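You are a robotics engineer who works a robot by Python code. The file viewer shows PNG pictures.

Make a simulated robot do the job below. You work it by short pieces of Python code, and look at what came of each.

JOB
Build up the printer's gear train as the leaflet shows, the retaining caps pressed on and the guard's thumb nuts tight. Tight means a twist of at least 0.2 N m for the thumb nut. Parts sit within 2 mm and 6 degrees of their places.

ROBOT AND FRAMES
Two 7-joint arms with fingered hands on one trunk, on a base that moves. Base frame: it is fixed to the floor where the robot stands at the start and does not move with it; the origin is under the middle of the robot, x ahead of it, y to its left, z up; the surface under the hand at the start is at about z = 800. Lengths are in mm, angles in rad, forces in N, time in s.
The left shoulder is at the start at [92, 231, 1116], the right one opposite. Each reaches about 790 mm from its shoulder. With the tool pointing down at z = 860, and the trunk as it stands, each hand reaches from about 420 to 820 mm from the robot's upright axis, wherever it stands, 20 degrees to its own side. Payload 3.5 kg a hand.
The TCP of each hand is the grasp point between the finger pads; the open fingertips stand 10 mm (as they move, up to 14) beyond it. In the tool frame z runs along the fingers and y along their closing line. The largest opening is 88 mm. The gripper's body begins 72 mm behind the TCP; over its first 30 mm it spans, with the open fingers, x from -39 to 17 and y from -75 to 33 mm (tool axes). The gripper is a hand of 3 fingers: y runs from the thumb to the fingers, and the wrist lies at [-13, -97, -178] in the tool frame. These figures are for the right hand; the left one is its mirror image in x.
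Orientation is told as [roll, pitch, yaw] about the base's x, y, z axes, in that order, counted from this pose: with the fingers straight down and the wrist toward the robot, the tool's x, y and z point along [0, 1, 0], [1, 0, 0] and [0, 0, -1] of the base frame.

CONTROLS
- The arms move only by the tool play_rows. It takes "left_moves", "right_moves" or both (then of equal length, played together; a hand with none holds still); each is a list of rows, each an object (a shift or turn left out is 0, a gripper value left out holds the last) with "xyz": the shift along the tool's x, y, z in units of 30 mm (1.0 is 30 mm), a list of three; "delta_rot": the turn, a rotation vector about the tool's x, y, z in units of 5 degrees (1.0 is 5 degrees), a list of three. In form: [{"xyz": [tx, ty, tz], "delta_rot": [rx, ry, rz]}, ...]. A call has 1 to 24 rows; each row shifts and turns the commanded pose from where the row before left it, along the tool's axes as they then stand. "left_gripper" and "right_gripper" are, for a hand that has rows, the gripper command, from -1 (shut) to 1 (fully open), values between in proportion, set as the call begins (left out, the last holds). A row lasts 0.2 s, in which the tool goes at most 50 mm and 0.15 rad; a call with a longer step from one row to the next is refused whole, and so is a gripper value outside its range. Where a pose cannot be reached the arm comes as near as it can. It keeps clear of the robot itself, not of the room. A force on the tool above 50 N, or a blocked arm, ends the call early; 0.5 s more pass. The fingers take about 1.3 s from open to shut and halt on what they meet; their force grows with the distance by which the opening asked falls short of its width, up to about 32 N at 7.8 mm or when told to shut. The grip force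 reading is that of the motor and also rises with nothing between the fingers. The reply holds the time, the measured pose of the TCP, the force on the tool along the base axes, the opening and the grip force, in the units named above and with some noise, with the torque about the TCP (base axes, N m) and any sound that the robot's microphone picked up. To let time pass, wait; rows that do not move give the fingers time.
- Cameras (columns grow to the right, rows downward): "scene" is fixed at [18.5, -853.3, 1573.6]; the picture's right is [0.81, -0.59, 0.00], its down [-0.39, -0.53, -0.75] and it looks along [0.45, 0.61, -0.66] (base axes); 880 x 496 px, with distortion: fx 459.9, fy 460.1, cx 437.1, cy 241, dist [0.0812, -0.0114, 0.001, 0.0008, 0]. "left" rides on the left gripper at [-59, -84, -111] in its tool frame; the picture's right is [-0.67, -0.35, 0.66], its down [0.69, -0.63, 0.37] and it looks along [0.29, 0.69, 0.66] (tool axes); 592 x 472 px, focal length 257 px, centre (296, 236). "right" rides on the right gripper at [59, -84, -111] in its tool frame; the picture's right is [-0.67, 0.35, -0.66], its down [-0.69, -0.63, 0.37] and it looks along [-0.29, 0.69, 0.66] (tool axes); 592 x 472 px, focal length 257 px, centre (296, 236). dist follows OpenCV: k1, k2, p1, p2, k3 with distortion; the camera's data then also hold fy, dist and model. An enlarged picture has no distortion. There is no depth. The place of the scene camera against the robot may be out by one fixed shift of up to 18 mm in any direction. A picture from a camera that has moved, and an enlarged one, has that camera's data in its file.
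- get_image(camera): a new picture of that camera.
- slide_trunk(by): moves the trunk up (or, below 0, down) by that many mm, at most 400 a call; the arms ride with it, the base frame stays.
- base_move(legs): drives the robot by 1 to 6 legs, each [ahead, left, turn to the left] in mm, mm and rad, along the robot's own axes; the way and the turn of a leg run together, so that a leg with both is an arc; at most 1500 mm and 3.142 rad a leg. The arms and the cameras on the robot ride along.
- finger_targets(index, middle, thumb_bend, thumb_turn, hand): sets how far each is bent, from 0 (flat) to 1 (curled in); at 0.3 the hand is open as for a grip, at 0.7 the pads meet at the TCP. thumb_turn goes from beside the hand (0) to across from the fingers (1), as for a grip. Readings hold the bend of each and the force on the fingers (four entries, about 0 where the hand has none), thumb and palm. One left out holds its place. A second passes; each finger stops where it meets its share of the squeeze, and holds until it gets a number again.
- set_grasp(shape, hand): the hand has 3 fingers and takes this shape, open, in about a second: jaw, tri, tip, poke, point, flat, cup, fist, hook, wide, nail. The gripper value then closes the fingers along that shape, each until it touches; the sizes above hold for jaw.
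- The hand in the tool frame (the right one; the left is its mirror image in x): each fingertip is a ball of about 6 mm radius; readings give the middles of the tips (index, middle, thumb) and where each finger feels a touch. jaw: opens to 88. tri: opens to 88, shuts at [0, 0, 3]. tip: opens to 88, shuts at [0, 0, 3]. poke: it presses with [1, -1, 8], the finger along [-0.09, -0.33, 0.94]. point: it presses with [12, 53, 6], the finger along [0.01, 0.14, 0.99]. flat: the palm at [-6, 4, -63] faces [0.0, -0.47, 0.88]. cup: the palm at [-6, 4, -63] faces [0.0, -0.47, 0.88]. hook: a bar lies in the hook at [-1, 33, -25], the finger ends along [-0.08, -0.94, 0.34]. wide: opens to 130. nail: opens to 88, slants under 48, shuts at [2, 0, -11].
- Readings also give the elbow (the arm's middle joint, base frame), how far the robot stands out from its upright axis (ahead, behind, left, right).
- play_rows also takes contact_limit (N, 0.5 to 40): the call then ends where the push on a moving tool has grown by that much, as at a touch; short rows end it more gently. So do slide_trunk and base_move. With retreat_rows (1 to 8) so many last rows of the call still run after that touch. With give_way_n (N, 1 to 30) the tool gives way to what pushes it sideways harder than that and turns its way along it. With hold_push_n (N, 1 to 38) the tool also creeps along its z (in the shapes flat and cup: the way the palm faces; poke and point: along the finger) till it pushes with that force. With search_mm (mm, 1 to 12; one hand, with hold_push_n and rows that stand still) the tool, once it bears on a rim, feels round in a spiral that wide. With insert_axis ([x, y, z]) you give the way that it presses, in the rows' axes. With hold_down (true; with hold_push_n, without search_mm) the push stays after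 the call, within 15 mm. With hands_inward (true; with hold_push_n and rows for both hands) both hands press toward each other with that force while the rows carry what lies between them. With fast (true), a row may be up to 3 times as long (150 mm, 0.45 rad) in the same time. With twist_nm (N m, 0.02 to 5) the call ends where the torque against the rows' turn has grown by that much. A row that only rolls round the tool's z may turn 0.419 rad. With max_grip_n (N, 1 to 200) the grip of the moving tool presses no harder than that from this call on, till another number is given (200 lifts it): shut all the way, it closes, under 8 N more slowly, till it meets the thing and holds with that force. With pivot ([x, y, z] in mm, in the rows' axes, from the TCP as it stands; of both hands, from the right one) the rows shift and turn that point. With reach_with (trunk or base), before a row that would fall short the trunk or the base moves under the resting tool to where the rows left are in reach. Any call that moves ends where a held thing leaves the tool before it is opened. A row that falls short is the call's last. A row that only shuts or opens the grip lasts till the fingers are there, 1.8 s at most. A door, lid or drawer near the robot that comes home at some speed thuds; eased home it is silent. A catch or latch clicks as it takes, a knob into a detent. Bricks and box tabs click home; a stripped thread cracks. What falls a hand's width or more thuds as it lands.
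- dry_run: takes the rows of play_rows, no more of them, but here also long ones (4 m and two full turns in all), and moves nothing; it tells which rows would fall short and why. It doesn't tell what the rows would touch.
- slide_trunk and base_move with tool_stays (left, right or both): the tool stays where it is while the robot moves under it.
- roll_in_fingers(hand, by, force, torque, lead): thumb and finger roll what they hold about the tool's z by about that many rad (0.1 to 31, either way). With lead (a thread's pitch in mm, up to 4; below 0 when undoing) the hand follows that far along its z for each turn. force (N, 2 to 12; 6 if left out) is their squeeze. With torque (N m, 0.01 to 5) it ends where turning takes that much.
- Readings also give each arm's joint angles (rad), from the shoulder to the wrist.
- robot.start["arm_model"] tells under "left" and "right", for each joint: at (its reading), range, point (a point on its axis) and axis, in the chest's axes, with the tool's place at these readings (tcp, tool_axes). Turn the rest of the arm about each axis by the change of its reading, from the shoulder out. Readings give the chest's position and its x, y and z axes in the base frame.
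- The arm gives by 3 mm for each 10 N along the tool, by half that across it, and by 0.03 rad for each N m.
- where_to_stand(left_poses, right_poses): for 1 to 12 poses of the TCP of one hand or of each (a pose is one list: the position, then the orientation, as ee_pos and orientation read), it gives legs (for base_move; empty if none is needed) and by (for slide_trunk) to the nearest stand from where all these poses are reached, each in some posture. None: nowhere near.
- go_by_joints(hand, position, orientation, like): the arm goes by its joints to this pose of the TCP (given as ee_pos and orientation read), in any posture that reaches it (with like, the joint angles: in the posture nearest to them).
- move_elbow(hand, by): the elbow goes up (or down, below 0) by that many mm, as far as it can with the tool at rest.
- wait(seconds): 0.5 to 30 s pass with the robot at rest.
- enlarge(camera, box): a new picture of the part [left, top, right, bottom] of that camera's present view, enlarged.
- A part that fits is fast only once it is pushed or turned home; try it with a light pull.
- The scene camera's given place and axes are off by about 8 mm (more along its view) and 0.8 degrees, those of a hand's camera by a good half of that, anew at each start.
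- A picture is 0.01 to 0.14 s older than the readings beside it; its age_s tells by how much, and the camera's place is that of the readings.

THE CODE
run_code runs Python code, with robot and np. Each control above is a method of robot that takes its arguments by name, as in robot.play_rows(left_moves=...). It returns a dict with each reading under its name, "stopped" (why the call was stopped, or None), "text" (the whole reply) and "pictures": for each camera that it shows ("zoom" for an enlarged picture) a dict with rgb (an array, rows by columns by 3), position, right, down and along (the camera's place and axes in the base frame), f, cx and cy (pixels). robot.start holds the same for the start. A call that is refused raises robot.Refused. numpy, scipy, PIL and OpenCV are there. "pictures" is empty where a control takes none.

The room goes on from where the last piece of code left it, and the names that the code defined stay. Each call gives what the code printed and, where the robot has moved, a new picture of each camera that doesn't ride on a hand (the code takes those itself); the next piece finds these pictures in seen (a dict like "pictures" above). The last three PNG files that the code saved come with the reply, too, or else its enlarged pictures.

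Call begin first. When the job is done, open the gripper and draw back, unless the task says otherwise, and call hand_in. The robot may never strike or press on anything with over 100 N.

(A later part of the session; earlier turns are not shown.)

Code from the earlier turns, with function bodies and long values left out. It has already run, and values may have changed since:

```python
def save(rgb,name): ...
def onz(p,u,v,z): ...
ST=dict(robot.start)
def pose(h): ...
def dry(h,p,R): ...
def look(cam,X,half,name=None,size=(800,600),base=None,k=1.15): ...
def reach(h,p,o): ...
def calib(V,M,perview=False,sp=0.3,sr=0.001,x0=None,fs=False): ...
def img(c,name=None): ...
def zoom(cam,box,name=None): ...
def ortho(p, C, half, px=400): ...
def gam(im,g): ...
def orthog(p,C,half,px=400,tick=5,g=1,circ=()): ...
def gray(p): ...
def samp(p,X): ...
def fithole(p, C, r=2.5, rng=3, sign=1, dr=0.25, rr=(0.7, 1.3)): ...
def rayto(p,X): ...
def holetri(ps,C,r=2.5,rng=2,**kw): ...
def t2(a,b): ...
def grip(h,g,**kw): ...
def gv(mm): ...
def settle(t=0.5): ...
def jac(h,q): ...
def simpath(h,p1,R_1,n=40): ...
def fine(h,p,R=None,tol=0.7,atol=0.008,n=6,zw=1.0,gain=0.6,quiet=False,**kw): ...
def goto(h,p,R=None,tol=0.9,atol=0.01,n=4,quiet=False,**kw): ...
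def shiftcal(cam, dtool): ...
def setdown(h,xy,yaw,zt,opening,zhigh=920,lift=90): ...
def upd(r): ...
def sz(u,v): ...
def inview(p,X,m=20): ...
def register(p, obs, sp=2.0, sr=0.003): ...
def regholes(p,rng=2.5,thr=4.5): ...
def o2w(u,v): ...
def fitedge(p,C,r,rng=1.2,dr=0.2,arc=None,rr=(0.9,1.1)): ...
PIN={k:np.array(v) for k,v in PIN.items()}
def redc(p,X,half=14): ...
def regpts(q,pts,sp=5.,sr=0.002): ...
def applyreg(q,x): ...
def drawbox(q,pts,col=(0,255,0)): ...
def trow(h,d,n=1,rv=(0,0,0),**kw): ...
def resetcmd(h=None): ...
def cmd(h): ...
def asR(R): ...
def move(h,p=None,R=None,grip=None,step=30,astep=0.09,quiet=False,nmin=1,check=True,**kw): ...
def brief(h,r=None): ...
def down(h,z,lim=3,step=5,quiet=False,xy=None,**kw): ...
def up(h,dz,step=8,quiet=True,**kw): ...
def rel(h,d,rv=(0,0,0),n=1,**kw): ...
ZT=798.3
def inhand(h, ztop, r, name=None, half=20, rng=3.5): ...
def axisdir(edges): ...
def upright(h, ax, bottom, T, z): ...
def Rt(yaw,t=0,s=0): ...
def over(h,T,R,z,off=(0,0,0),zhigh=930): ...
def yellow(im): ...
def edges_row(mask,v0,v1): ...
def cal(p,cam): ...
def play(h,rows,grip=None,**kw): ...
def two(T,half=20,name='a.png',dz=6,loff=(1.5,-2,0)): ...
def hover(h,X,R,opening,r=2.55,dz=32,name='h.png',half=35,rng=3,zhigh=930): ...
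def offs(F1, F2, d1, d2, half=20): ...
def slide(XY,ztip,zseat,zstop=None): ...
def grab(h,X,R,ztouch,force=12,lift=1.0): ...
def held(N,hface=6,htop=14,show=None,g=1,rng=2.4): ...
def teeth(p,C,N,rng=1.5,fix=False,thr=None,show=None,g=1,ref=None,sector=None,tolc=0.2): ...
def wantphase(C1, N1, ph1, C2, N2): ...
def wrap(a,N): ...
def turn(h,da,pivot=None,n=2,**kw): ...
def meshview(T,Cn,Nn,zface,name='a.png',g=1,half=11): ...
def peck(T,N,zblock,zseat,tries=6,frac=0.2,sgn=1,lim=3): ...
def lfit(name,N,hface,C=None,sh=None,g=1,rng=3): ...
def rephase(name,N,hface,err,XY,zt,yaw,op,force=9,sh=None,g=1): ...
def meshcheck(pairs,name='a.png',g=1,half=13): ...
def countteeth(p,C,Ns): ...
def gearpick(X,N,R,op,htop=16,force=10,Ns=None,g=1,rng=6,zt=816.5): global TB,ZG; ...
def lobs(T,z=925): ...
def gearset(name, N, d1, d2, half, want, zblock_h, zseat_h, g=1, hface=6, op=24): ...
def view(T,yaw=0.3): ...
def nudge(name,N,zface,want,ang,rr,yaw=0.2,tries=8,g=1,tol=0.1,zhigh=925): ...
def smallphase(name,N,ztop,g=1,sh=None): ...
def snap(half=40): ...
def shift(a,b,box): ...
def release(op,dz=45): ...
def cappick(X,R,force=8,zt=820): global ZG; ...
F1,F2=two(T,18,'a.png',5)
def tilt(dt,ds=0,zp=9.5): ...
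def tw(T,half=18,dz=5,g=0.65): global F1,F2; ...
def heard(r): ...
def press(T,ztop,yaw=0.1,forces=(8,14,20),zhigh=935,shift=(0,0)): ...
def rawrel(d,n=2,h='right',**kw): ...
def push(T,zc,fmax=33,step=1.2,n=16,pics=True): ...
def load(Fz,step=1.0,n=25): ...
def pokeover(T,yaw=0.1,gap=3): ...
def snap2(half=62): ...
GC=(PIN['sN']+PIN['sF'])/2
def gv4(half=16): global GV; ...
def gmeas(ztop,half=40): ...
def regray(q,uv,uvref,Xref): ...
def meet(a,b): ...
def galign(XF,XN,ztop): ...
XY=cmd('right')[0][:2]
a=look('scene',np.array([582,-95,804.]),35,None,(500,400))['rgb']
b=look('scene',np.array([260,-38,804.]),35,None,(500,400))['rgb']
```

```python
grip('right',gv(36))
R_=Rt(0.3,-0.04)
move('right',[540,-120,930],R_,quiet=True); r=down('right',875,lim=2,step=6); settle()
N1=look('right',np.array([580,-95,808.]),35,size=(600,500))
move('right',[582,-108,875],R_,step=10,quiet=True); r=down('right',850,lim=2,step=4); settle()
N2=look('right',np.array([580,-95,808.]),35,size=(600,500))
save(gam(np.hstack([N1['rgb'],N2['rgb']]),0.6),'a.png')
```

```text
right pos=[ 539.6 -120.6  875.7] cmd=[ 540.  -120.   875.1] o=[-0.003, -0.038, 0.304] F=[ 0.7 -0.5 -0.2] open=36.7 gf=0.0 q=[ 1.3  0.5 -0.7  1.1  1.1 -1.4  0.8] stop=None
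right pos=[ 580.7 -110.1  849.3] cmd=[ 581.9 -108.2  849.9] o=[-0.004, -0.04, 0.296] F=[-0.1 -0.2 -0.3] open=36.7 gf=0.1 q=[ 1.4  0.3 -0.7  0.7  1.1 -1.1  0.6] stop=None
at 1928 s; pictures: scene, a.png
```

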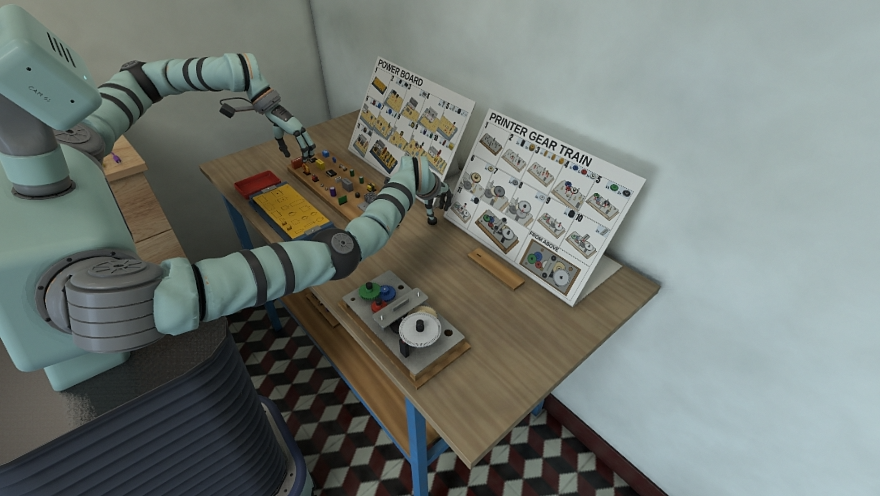

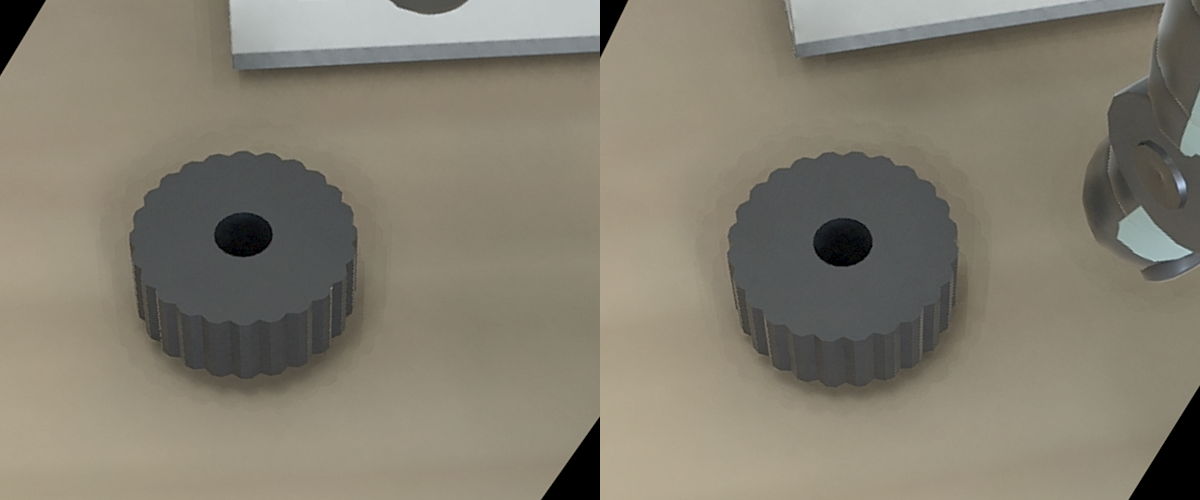

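```python
for z in (808,811,814): print(z,onz(N1,243,234,z),onz(N2,243,242,z))
move('right',[600,-150,860],R_,step=10,quiet=True,contact_limit=3) if False else None
X=onz(N2,243,242,812)
NL=look('left',X-[3,2,4],25,size=(600,500)); NS=look('scene',X-[0,0,4],30,size=(600,500))
save(gam(np.hstack([NL['rgb'],NS['rgb']]),0.55),'a.png'); print(NL['position'],NL['along'],NS['along'])
```

```text
808 [582.44 -88.3  808.  ] [581.99 -88.53 808.  ]
811 [579.9  -88.42 811.  ] [579.9 -88.4 811. ]
814 [577.36 -88.54 814.  ] [577.82 -88.27 814.  ]
[ 229.51  145.84 1109.81] [ 0.67 -0.46 -0.58] [ 0.46  0.63 -0.63]
at 1928 s; pictures: a.png
```

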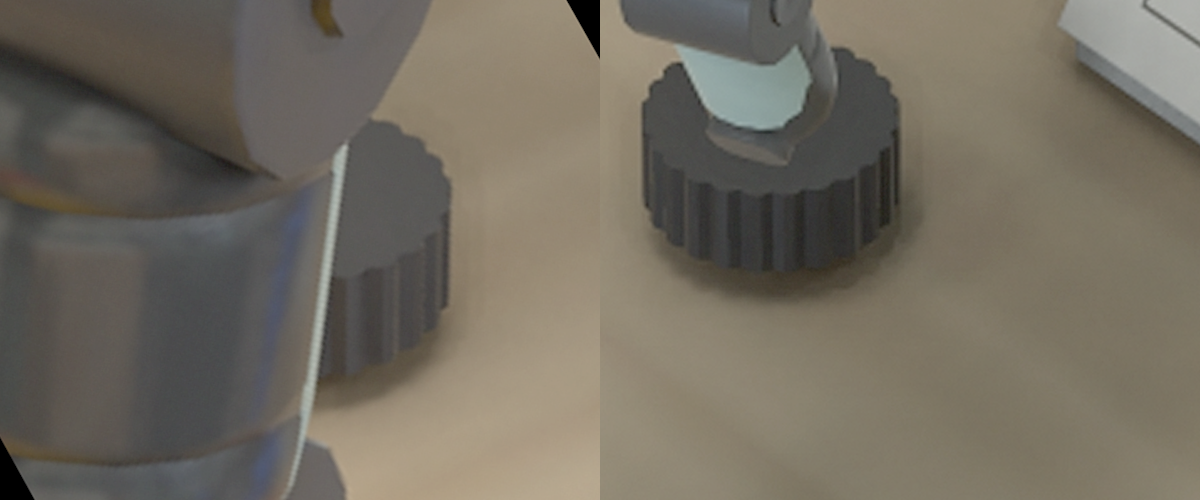

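```python
grip('right',gv(38))
grab('right',np.array([579.4,-88.4,812]),R_,811,force=9,lift=2.0); ZG=cmd('right')[0][2]
ims=[snap(28)]
up('right',12,step=3); settle(); upd(robot.wait(seconds=1)); ims.append(snap(28)); brief('right')
ims.append(look('scene',cmd('right')[0]+[-20,25,-5],45,size=(440,440))['rgb'])
save(gam(np.hstack(ims),0.6),'a.png')
```

```text
touch 810.795083239408 [None, [-11.2, 40.1, -2.6], None]
right pos=[578.9 -88.3 814.1] cmd=[579.4 -88.4 812.8] o=[-0.004, -0.036, 0.297] F=[ 0.  -0.1  0.7] open=19.6 gf=7.7 q=[ 1.4  0.2 -0.8  0.5  1.  -1.   0.5] stop=None
[[7.3, 14.2, 2.9], [-7.0, 15.4, 3.2], [-0.2, -18.2, 2.5]] [[5.8, 10.0, 2.9], [-6.4, 10.9, 3.1], [-1.3, -12.7, 2.9]]
right pos=[578.9 -89.2 823.3] cmd=[579.4 -88.4 824.8] o=[-0.004, -0.036, 0.297] F=[ 0.5  0.8 -0.3] open=18.4 gf=9.5 q=[ 1.4  0.2 -0.7  0.6  1.  -1.   0.6] stop=None
at 1941 s; pictures: scene, a.png
```

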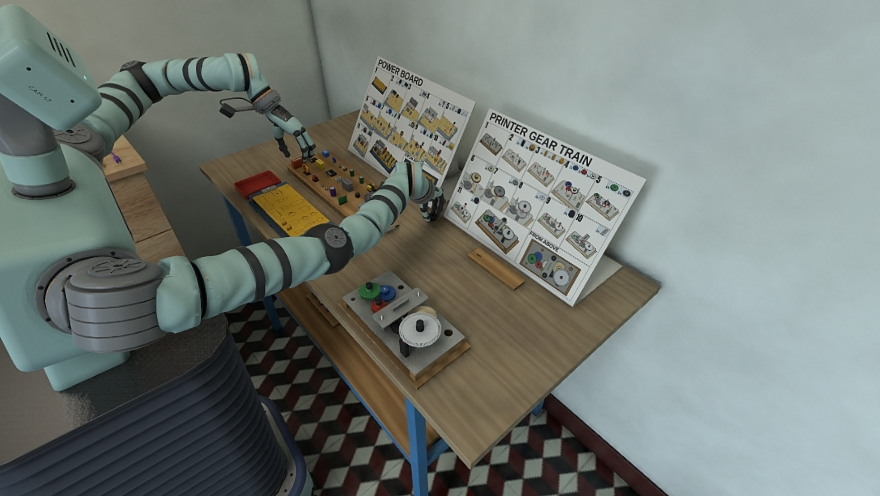

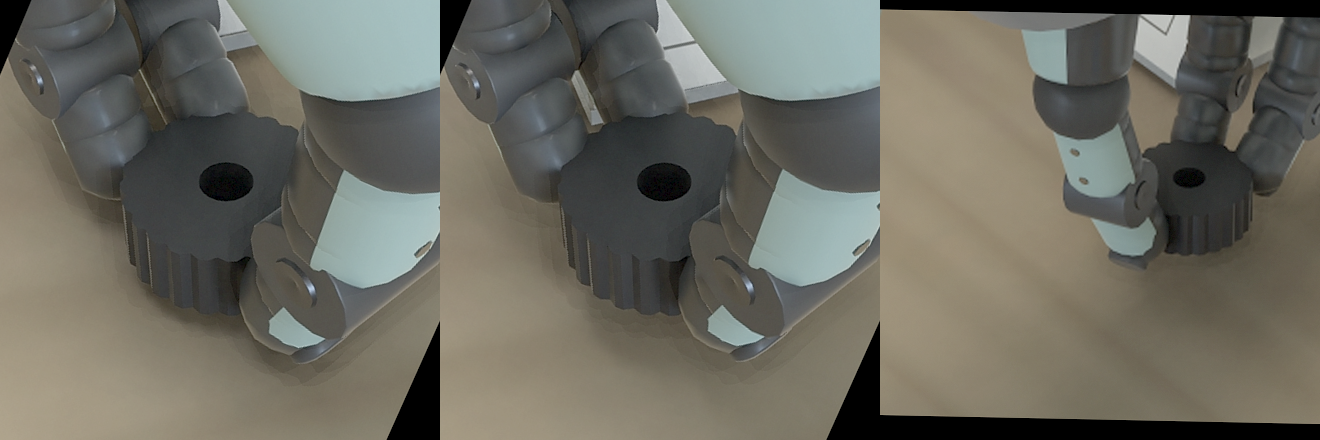

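```python
r=move('right',[565,-92,850],step=8,quiet=True,contact_limit=4); assert not r['stopped']
move('right',[550,-100,930],step=12,quiet=True)
T=PIN['sF']; R_=Rt(0.6,-0.04); NZ=ZG-ZT
XY=T[:2]+(R_@np.array([0,1.5,0]))[:2]
move('right',[*XY,930],R_,step=16,quiet=True)
r=down('right',T[2]+NZ+8,lim=2,step=4,xy=XY); settle()
move('left',[420,-80,1000],[0,0,-1.45],quiet=True); move('left',[425,-105,915],[0,0,-1.45],step=15,quiet=True); settle()
tw(T,22,6)
```

```text
right pos=[ 369.7 -323.3  892. ] cmd=[ 370.1 -322.8  893.2] o=[0.001, -0.035, 0.601] F=[ 0.9  0.5 -0.6] open=18.7 gf=8.8 q=[ 0.7  1.1 -0.3  1.9  1.6 -1.4  0.5] stop=None
at 1958 s; pictures: scene, a.png
```

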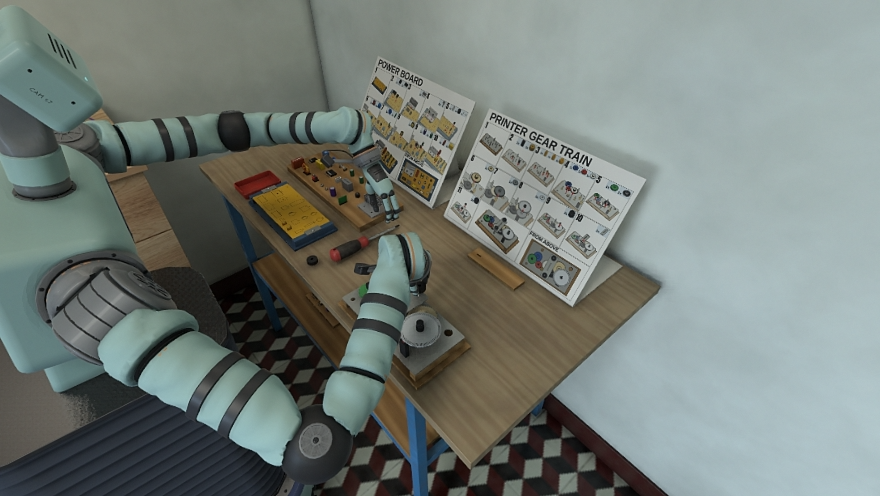

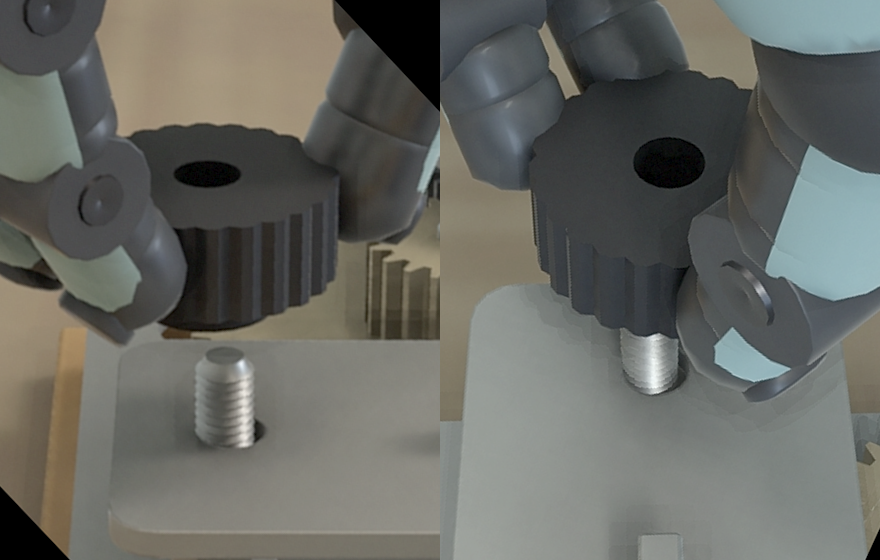

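```python
o=offs(F1,F2,-18,18,22)*0.85
p=cmd('right')[0].copy(); p[:2]-=o; p[2]-=3.5
move('right',p,quiet=True); settle(); tw(T,22,6)
```

```text
offset [ 1.92 -1.71]
at 1959 s; pictures: scene, a.png
```

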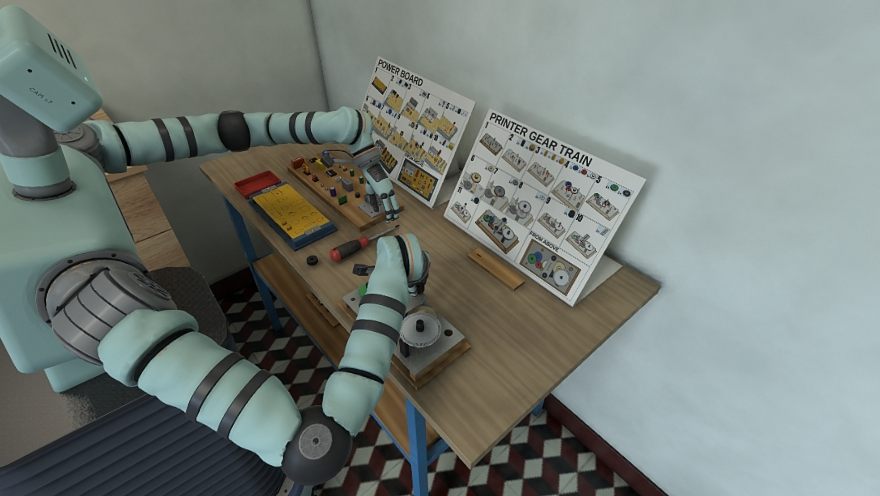

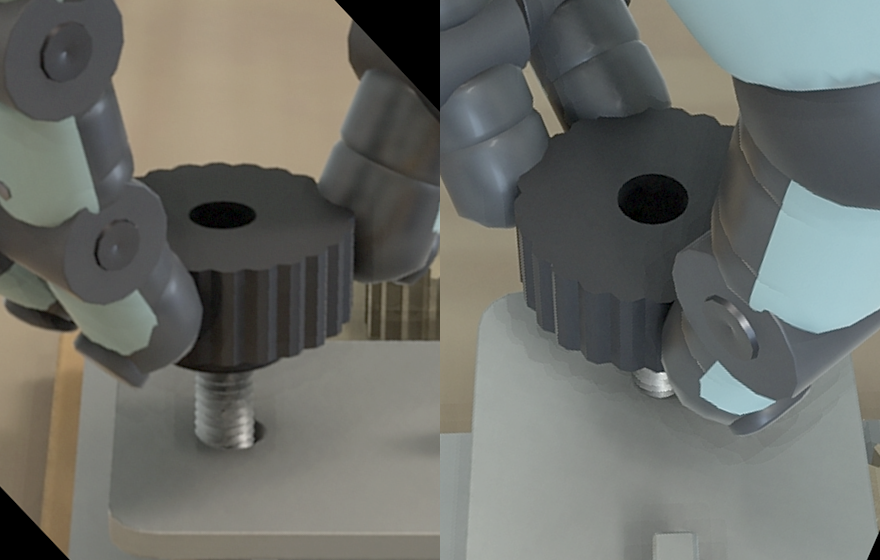

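```python
o=offs(F1,F2,-3,-6,22)*0.8; XY=cmd('right')[0][:2]-o
move('right',[*XY,cmd('right')[0][2]-0.5],quiet=True); settle()
r=down('right',872,lim=3,step=0.7,xy=XY); print(heard(r)); tw(T,22,0)
```

```text
offset [0.26 0.61]
right pos=[ 367.6 -320.7  881.8] cmd=[ 368.3 -321.8  881.8] o=[0.001, -0.035, 0.601] F=[0.4 0.4 0.1] open=18.2 gf=8.8 q=[ 0.6  1.1 -0.3  1.9  1.6 -1.4  0.5] stop=stopped in row 14 (right hand): the force on the tool changed by as much as
[]
at 1964 s; pictures: scene, a.png
```

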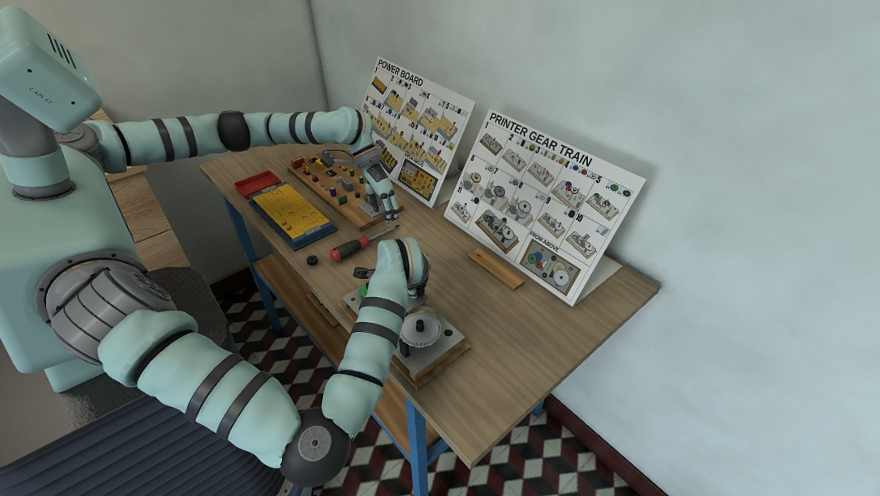

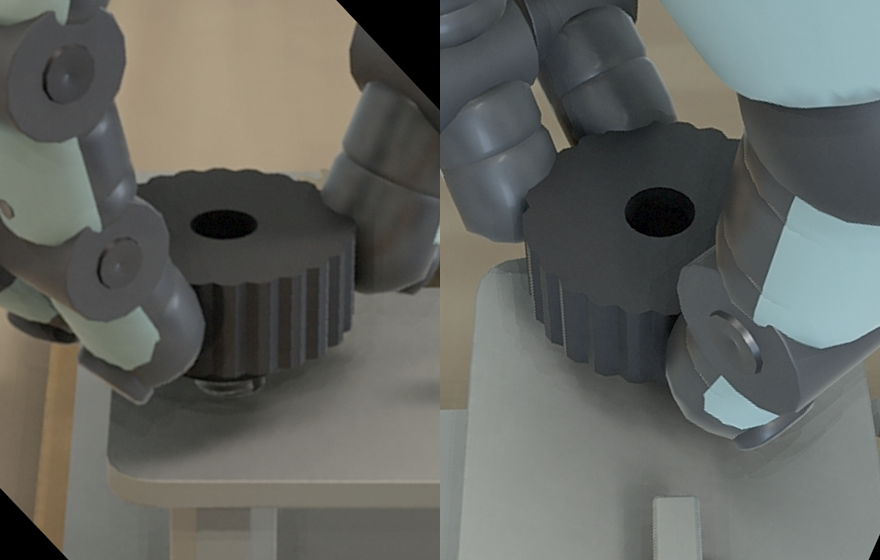

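```python
def wturn(da,astep=0.08,**kw):
    # turn about the vertical through the TCP; da>0 is anticlockwise from above
    R=pose('right')[1]; n=min(24,int(np.ceil(abs(da)/astep))); w=R.T@np.array([0,0,da/n])
    r=robot.play_rows(right_moves=[{'delta_rot':list(map(float,w/np.radians(5)))}]*n,**kw); upd(r); resetcmd('right')
    print('wturn',pose('right')[0],ST['right_orientation'],'F',ST['right_wrist_force'],'M',ST['right_moment'],heard(r),r['stopped']); return r
r=wturn(-0.8,hold_push_n=3,twist_nm=0.15)
tw(T,22,0)
```

```text
wturn [ 368.3 -320.1  882.3] [0.007, -0.04, -0.2] F [1.4, -1.5, 2.7] M [-0.01, 0.02, 0.05] [] None
at 1967 s; pictures: scene, a.png
```

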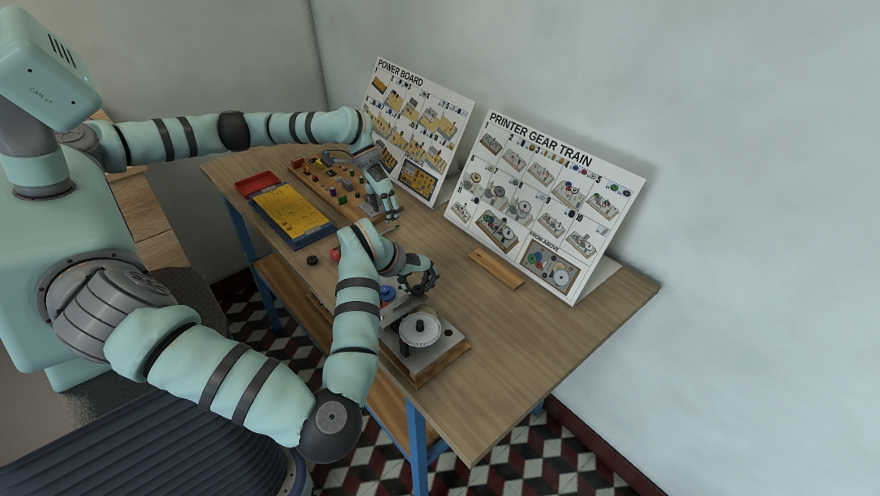

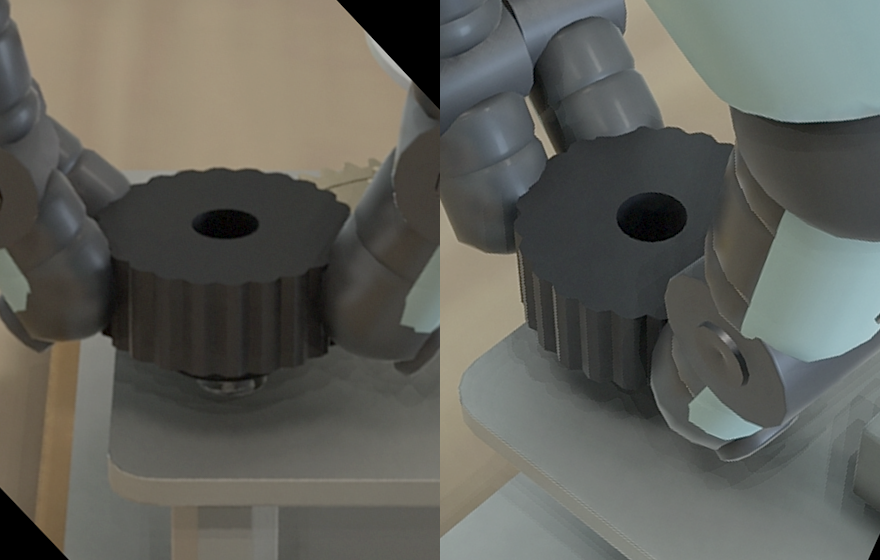

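```python
tot=0
for i in range(4):
    rawrel([0,0,0.7]); tot+=0.7; upd(robot.wait(seconds=0.5)); print(np.round(ST['right_wrist_force'],1),pose('right')[0])
    if ST['right_wrist_force'][2]<-2.5: break
tw(T,22,0)
```

```text
[ 1.2 -0.8  2.4] [ 368.2 -320.2  882.3]
[ 2.  -1.6  1.5] [ 368.2 -320.1  882.6]
[ 2.8 -1.5  1.6] [ 368.2 -320.1  882.6]
[ 3.7 -2.4  0.2] [ 367.9 -320.   882.7]
at 1971 s; pictures: scene, a.png
```

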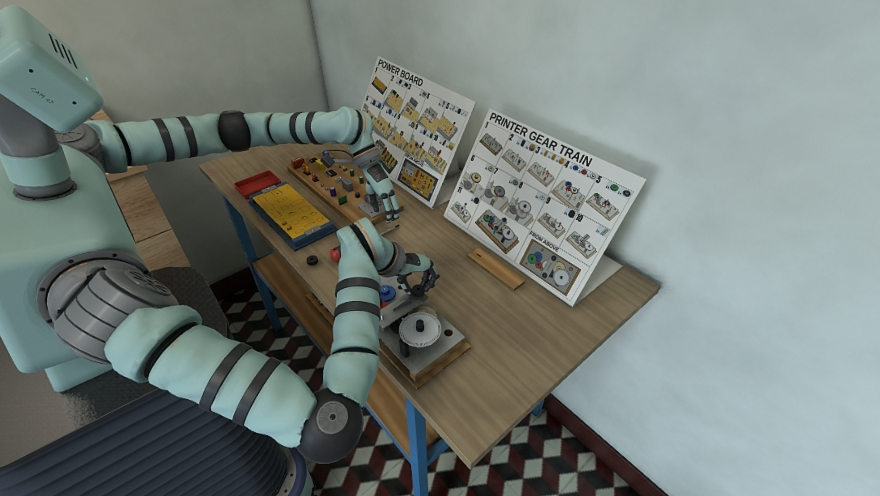

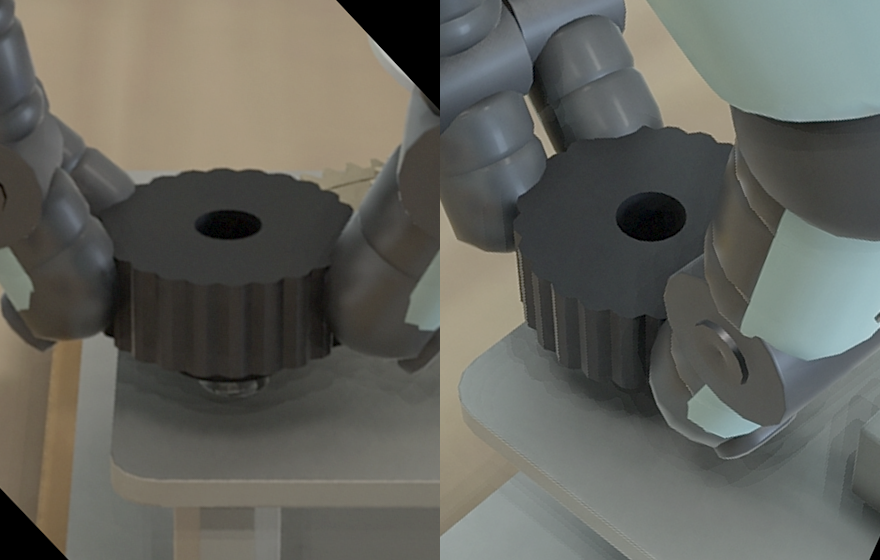

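```python
for i in range(4):
    F=np.array(ST['right_wrist_force'])
    rawrel([0.12*F[0],0.12*F[1],0.7]); tot+=0.7; upd(robot.wait(seconds=0.5)); print(np.round(ST['right_wrist_force'],1),pose('right')[0])
    if ST['right_wrist_force'][2]<-2.5 or pose('right')[0][2]>884.2: break
tw(T,22,0)
```

```text
[ 2.4 -1.   0.3] [ 369.7 -322.2  883.1]
[ 0.   1.9 -4.6] [ 369.1 -321.6  882.5]
at 1973 s; pictures: scene, a.png
```

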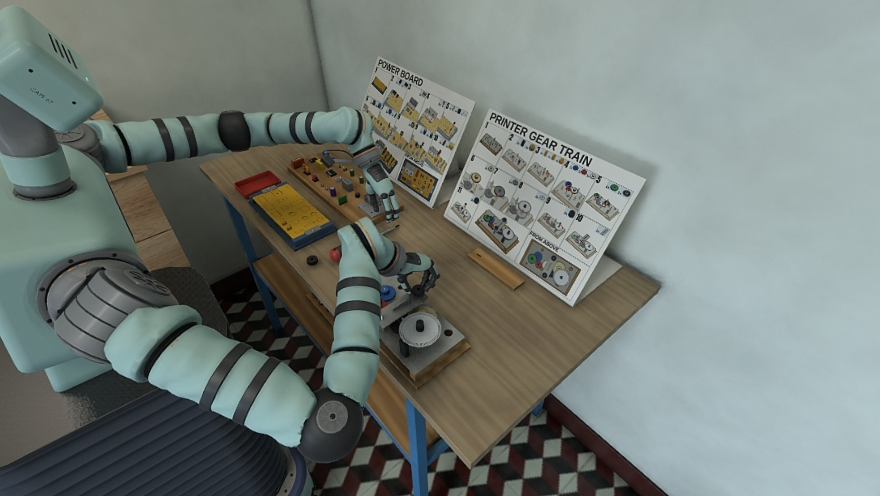

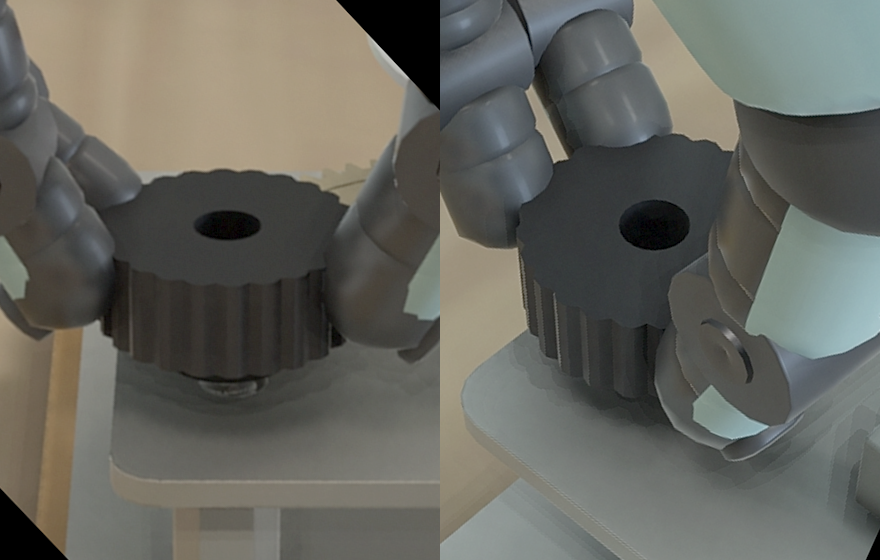

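```python
rawrel([0,0,-1.2]); settle(); resetcmd()
release(34,dz=32)
move('right',[T[0],T[1],918],Rt(1.35,0),quiet=True)
upd(robot.set_grasp(shape='tip',hand='right')); grip('right',gv(36)); settle(); print(ST['right_fingertips'],ST['right_bend'])
r=down('right',895,lim=2,step=3); assert not r['stopped']
r=down('right',881.5,lim=2,step=1.5); settle(); tw(T,28,3)
```

```text
[[-0.1, 23.5, 2.9], [-7.9, -3.3, -38.5], [0.1, -24.6, 3.5]] [0.54, 0.93, 0.54, 1.0]
right pos=[ 370.5 -323.3  895. ] cmd=[ 369.7 -323.9  895. ] o=[0.0, 0.001, 1.349] F=[0.3 0.1 0.2] open=35.6 gf=0.1 q=[ 0.8  1.  -0.3  1.6  2.2 -1.8 -0.3] stop=None
right pos=[ 369.1 -323.   882. ] cmd=[ 369.6 -323.7  881.7] o=[0.0, 0.003, 1.349] F=[0.2 0.1 0. ] open=35.6 gf=0.0 q=[ 0.8  1.  -0.3  1.6  2.2 -1.8 -0.3] stop=None
at 1992 s; pictures: scene, a.png
```

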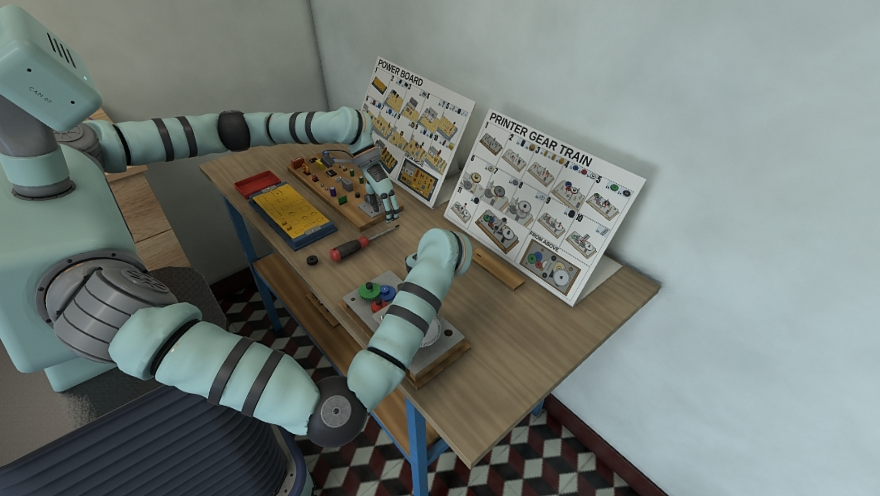

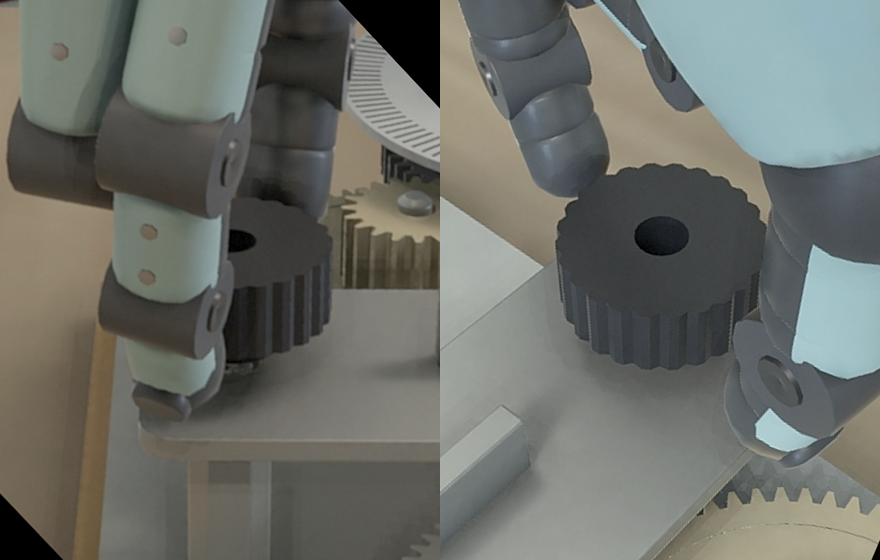

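```python
def side(T): return look('left',T+[1.5,-2,0],22,size=(440,440),k=1.45)['rgb']
S0=side(T)
r=robot.roll_in_fingers(hand='right',by=6.28,force=7,torque=0.12,lead=1.0); upd(r); resetcmd()
print('\n'.join(l for l in r['text'].split('\n') if not l.startswith('left') and not l.startswith('chest')))
S1=side(T); save(gam(np.hstack([S0,S1]),0.6),'a.png')
```

```text
time: 2015.1
right_ee_pos: [369.2, -323.6, 879.4]
right_orientation: [0.0, 0.003, 1.349]
right_wrist_force: [-0.6, -0.8, 0.4]
right_mean force: [-0.29, -0.58, -0.11]
right_moment: [-0.01, 0.02, -0.01]
right_opening: 24.6
right_grasp_force: 0.1
right_shape: tip
right_bend: [0.57, 0.96, 0.64, 1.0]
right_finger forces: [0.0, 0.0, 0.0, 0.0, 0.0, 0.0]
right_fingertips: [[8.4, 20.1, 2.9], [-7.0, -1.6, -43.2], [-6.6, -19.3, 3.5]]
right_joint angles: [0.801, 0.977, -0.271, 1.59, 2.164, -1.806, -0.297]
right_elbow: [93.4, -508.2, 980.9]
trunk travel left (down, up): [-183.0, 272.0]
robot x, y, heading: [-161.2, -50.4, -0.003]
stands out: [636.0, 265.0, 328.0, 533.0]
fingers rolled: 6.336
strokes: 10
at 2015 s; pictures: scene, a.png
```

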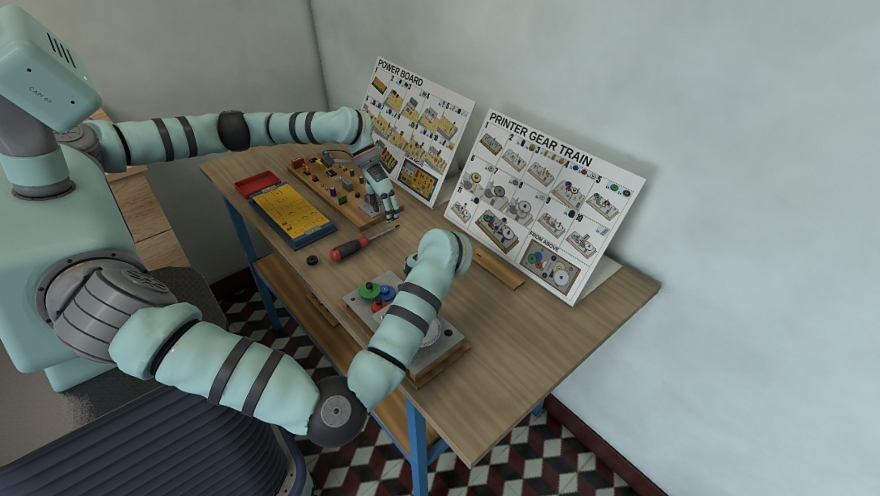

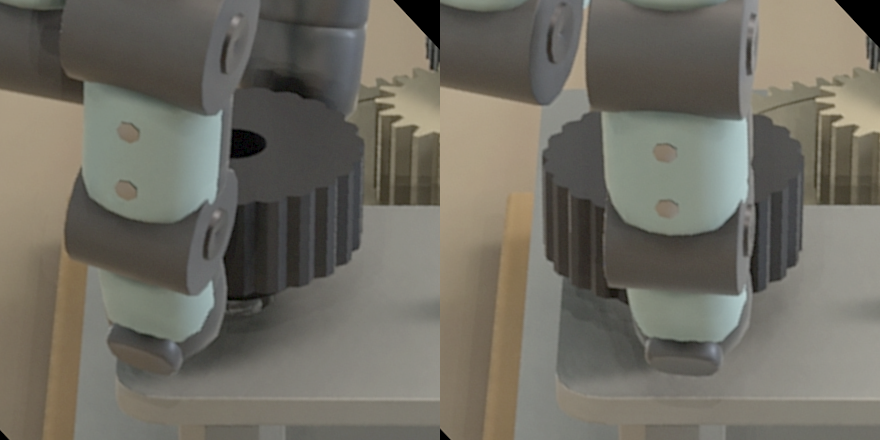

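```python
rawrel([0,0,1.0]); settle()
def roll(by,force=7,torque=0.12):
    r=robot.roll_in_fingers(hand='right',by=by,force=force,torque=torque,lead=1.0); upd(r); resetcmd()
    L=r['text'].split('\n'); k=[i for i,l in enumerate(L) if l.startswith('chest axes')][0]
    print(pose('right')[0],ST['right_wrist_force'],ST['right_moment'],L[k+1:],r['stopped']); return r
r=roll(18.8)
S2=side(T); save(gam(np.hstack([S0,S1,S2]),0.6),'a.png')
```

```text
[ 361.5 -343.7  878.3] [0.1, -2.1, -0.1] [-0.03, -0.02, -0.01] ['fingers rolled: 15.813', 'strokes: 22', 'stopped: the grip shut on nothing'] the grip shut on nothing
at 2085 s; pictures: scene, a.png
```

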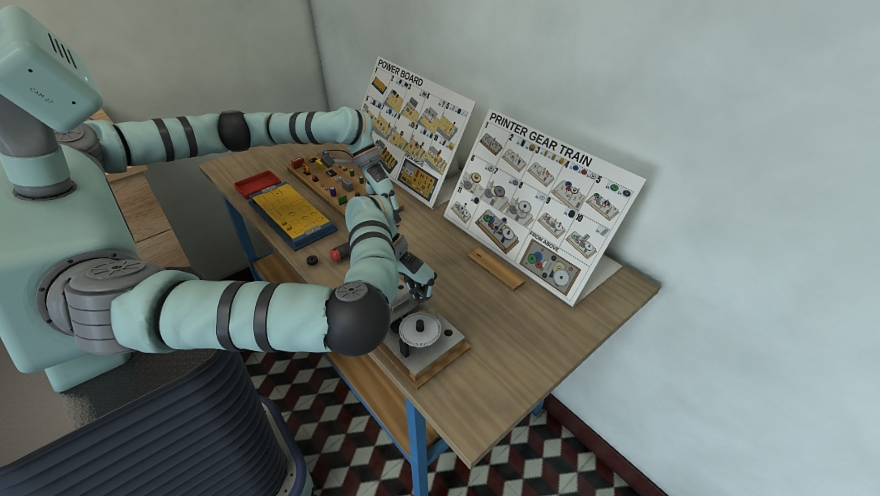

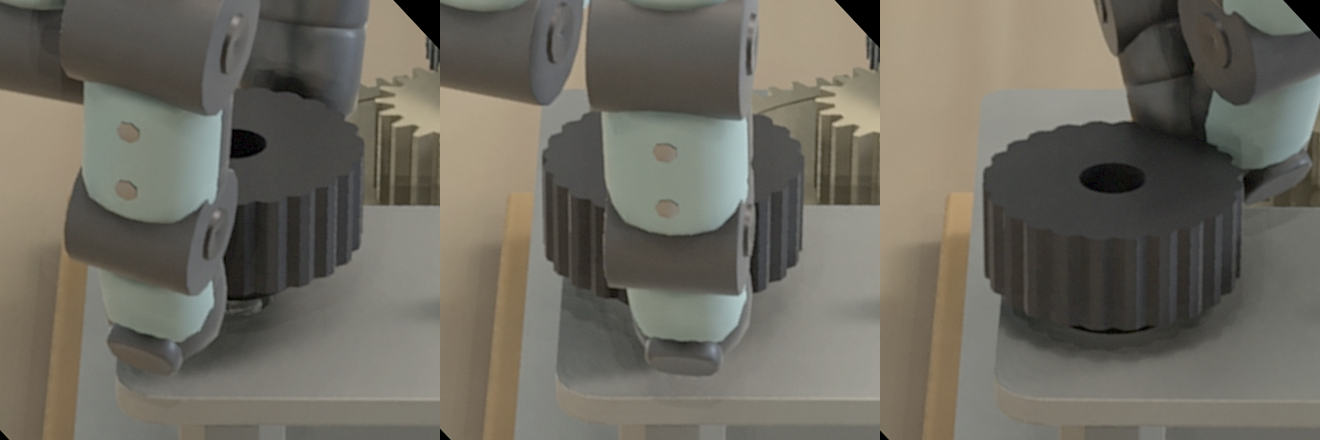

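```python
print('\n'.join(l for l in r['text'].split('\n') if not l.startswith('chest')))
q=look('left',GC+[0,0,-5],90,'b.png',(1000,700)); p_=img('right'); save(p_['rgb'],'a.png')
```

```text
time: 2084.8
left_ee_pos: [423.0, -107.4, 916.2]
left_orientation: [0.009, -0.001, -1.448]
left_wrist_force: [0.0, 0.2, 0.3]
left_mean force: [0.09, 0.01, -0.02]
left_moment: [0.0, 0.01, -0.02]
left_opening: 36.5
left_grasp_force: 0.0
left_shape: tri
left_bend: [0.53, 0.53, 0.53, 1.0]
left_finger forces: [0.0, 0.0, 0.0, 0.0, 0.1, 0.0]
left_fingertips: [[-7.1, 24.0, 3.2], [7.2, 24.1, 2.7], [0.6, -25.7, 1.6]]
left_joint angles: [1.51, 0.445, -0.942, 1.155, 1.969, -1.393, -0.155]
left_elbow: [228.9, 202.7, 1055.8]
right_ee_pos: [361.5, -343.7, 878.3]
right_orientation: [-0.003, -0.003, -1.152]
right_wrist_force: [0.1, -2.1, -0.1]
right_mean force: [-2.41, -3.0, 0.12]
right_moment: [-0.03, -0.02, -0.01]
right_opening: 0.0
right_grasp_force: 8.6
right_shape: tip
right_bend: [0.73, 1.0, 0.65, 1.0]
right_finger forces: [0.0, 0.0, 0.1, 0.0, 0.0, 0.0]
right_fingertips: [[3.4, -4.4, 0.8], [-6.6, -2.2, -48.9], [-3.2, -7.4, 1.4]]
right_joint angles: [1.485, 1.176, -1.363, 1.943, 1.834, -2.231, 3.037]
right_elbow: [149.8, -492.9, 1117.6]
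trunk travel left (down, up): [-183.0, 271.0]
robot x, y, heading: [-161.2, -50.4, -0.003]
stands out: [636.0, 265.0, 328.0, 513.0]
fingers rolled: 15.813
strokes: 22
stopped: the grip shut on nothing
at 2085 s; pictures: b.png, a.png
```

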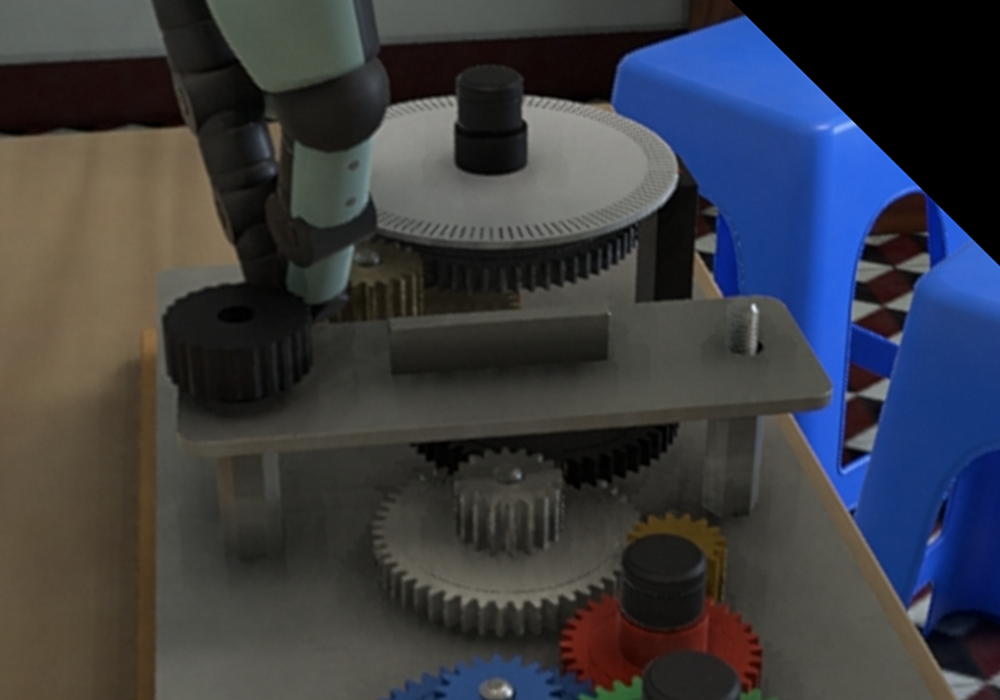

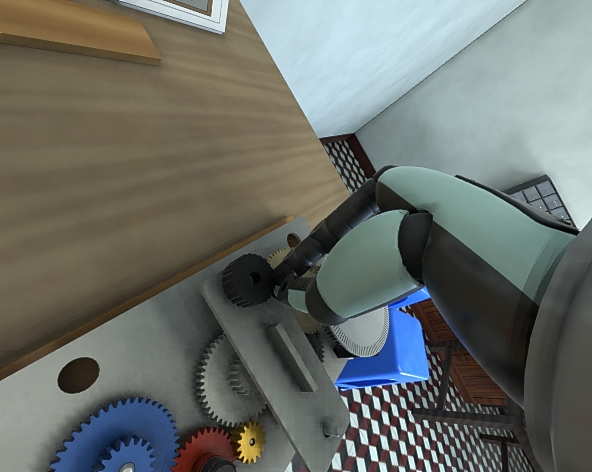

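```python
rawrel([0,-2,2],n=2,contact_limit=5); resetcmd()
r=up('right',930-cmd('right')[0][2],step=5,contact_limit=5); print(r['stopped']); settle()
move('right',[T[0],T[1],935],Rt(0.7,0),quiet=False)
grip('right',1); settle()
upd(robot.set_grasp(shape='tri',hand='right')); upd(robot.wait(seconds=0.5)); print(ST['right_fingertips'],ST['right_bend'],ST['right_elbow'])
S3=side(T); q=look('right',T,22,size=(440,440)); save(gam(np.hstack([S2,S3,q['rgb']]),0.55),'a.png')
```

```text
None
right pos=[ 368.9 -322.6  933.9] cmd=[ 369.  -323.6  935. ] o=[0.008, -0.001, 0.698] F=[0.4 0.3 0.4] open=0.0 gf=9.3 q=[ 1.2  1.5 -0.9  1.9  1.9 -1.   0.3] stop=None
[[6.9, 48.9, 2.4], [-7.0, 50.9, 3.9], [0.1, -50.0, 1.1]] [0.3, 0.3, 0.37, 0.98] [63.4, -556.6, 1127.2]
at 2107 s; pictures: scene, a.png
```

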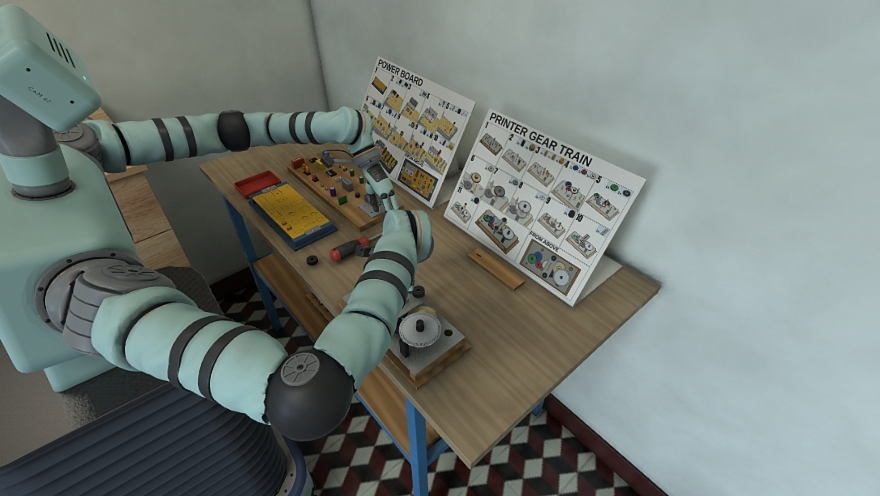

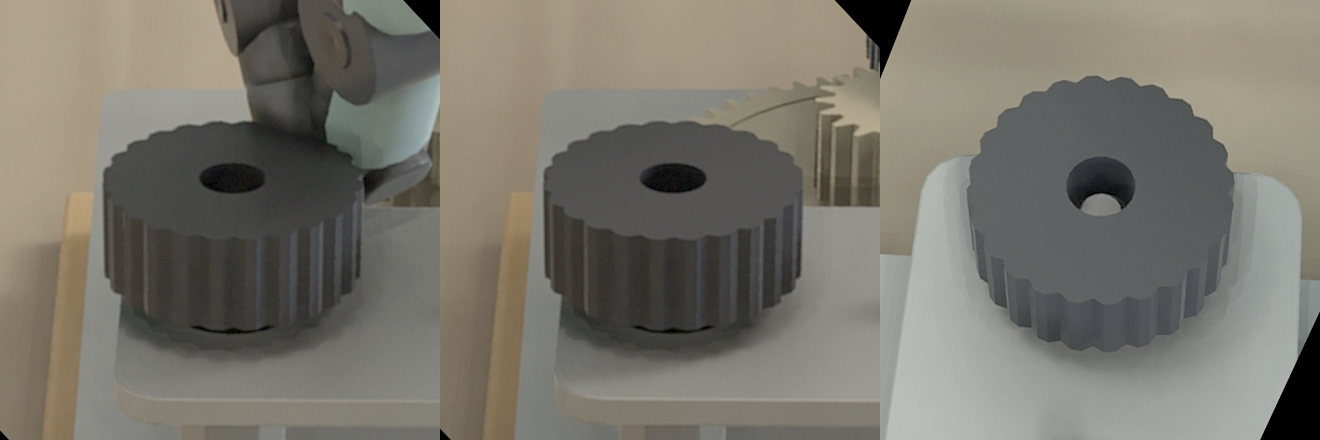

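```python
grip('right',gv(35))
move('right',[T[0],T[1],925],Rt(1.7,-0.02),quiet=True)
def nutgrip(T,z=877,yaw=1.7,force=16,off=(0,1.0,0)):
    R=Rt(yaw,-0.02); XY=T[:2]+(R@np.array(off,float))[:2]
    move('right',[*XY,cmd('right')[0][2]],R,quiet=True)
    if cmd('right')[0][2]>z+20: r=down('right',z+18,lim=2,step=5,xy=XY,quiet=True); assert not r['stopped']
    r=down('right',z,lim=2,step=2,xy=XY,quiet=True); assert not r['stopped']
    grip('right',-1,max_grip_n=force); settle(); w=robot.wait(seconds=0.5); upd(w)
    print('grip',pose('right')[0],ST['right_opening'],ST['right_grasp_force'],ST['right_wrist_force'],ST['right_moment'],ST['right_fingertips'],ST.get('right_touch'))
nutgrip(T)
r=wturn(-1.15,astep=0.05,twist_nm=0.12)
S4=side(T); save(gam(np.hstack([S3,S4]),0.55),'a.png')
```

```text
grip [ 369.2 -320.9  878.3] 18.0 10.8 [-1.2, 1.5, -0.2] [0.02, 0.02, 0.06] [[7.0, 12.7, 3.6], [-7.3, 12.6, 2.9], [-0.6, -19.6, 1.7]] [[6.4, 10.0, 2.3], [-6.0, 9.6, 2.4], [-0.4, -15.0, 2.0]]
wturn [ 367.4 -321.5  877.4] [0.002, -0.022, 1.353] F [-2.1, 0.2, 0.1] M [0.03, 0.0, 0.13] [] stopped in row 8 (right hand): the torque grew by the amount asked; the commanded pose is now the measured one
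at 2124 s; pictures: scene, a.png
```

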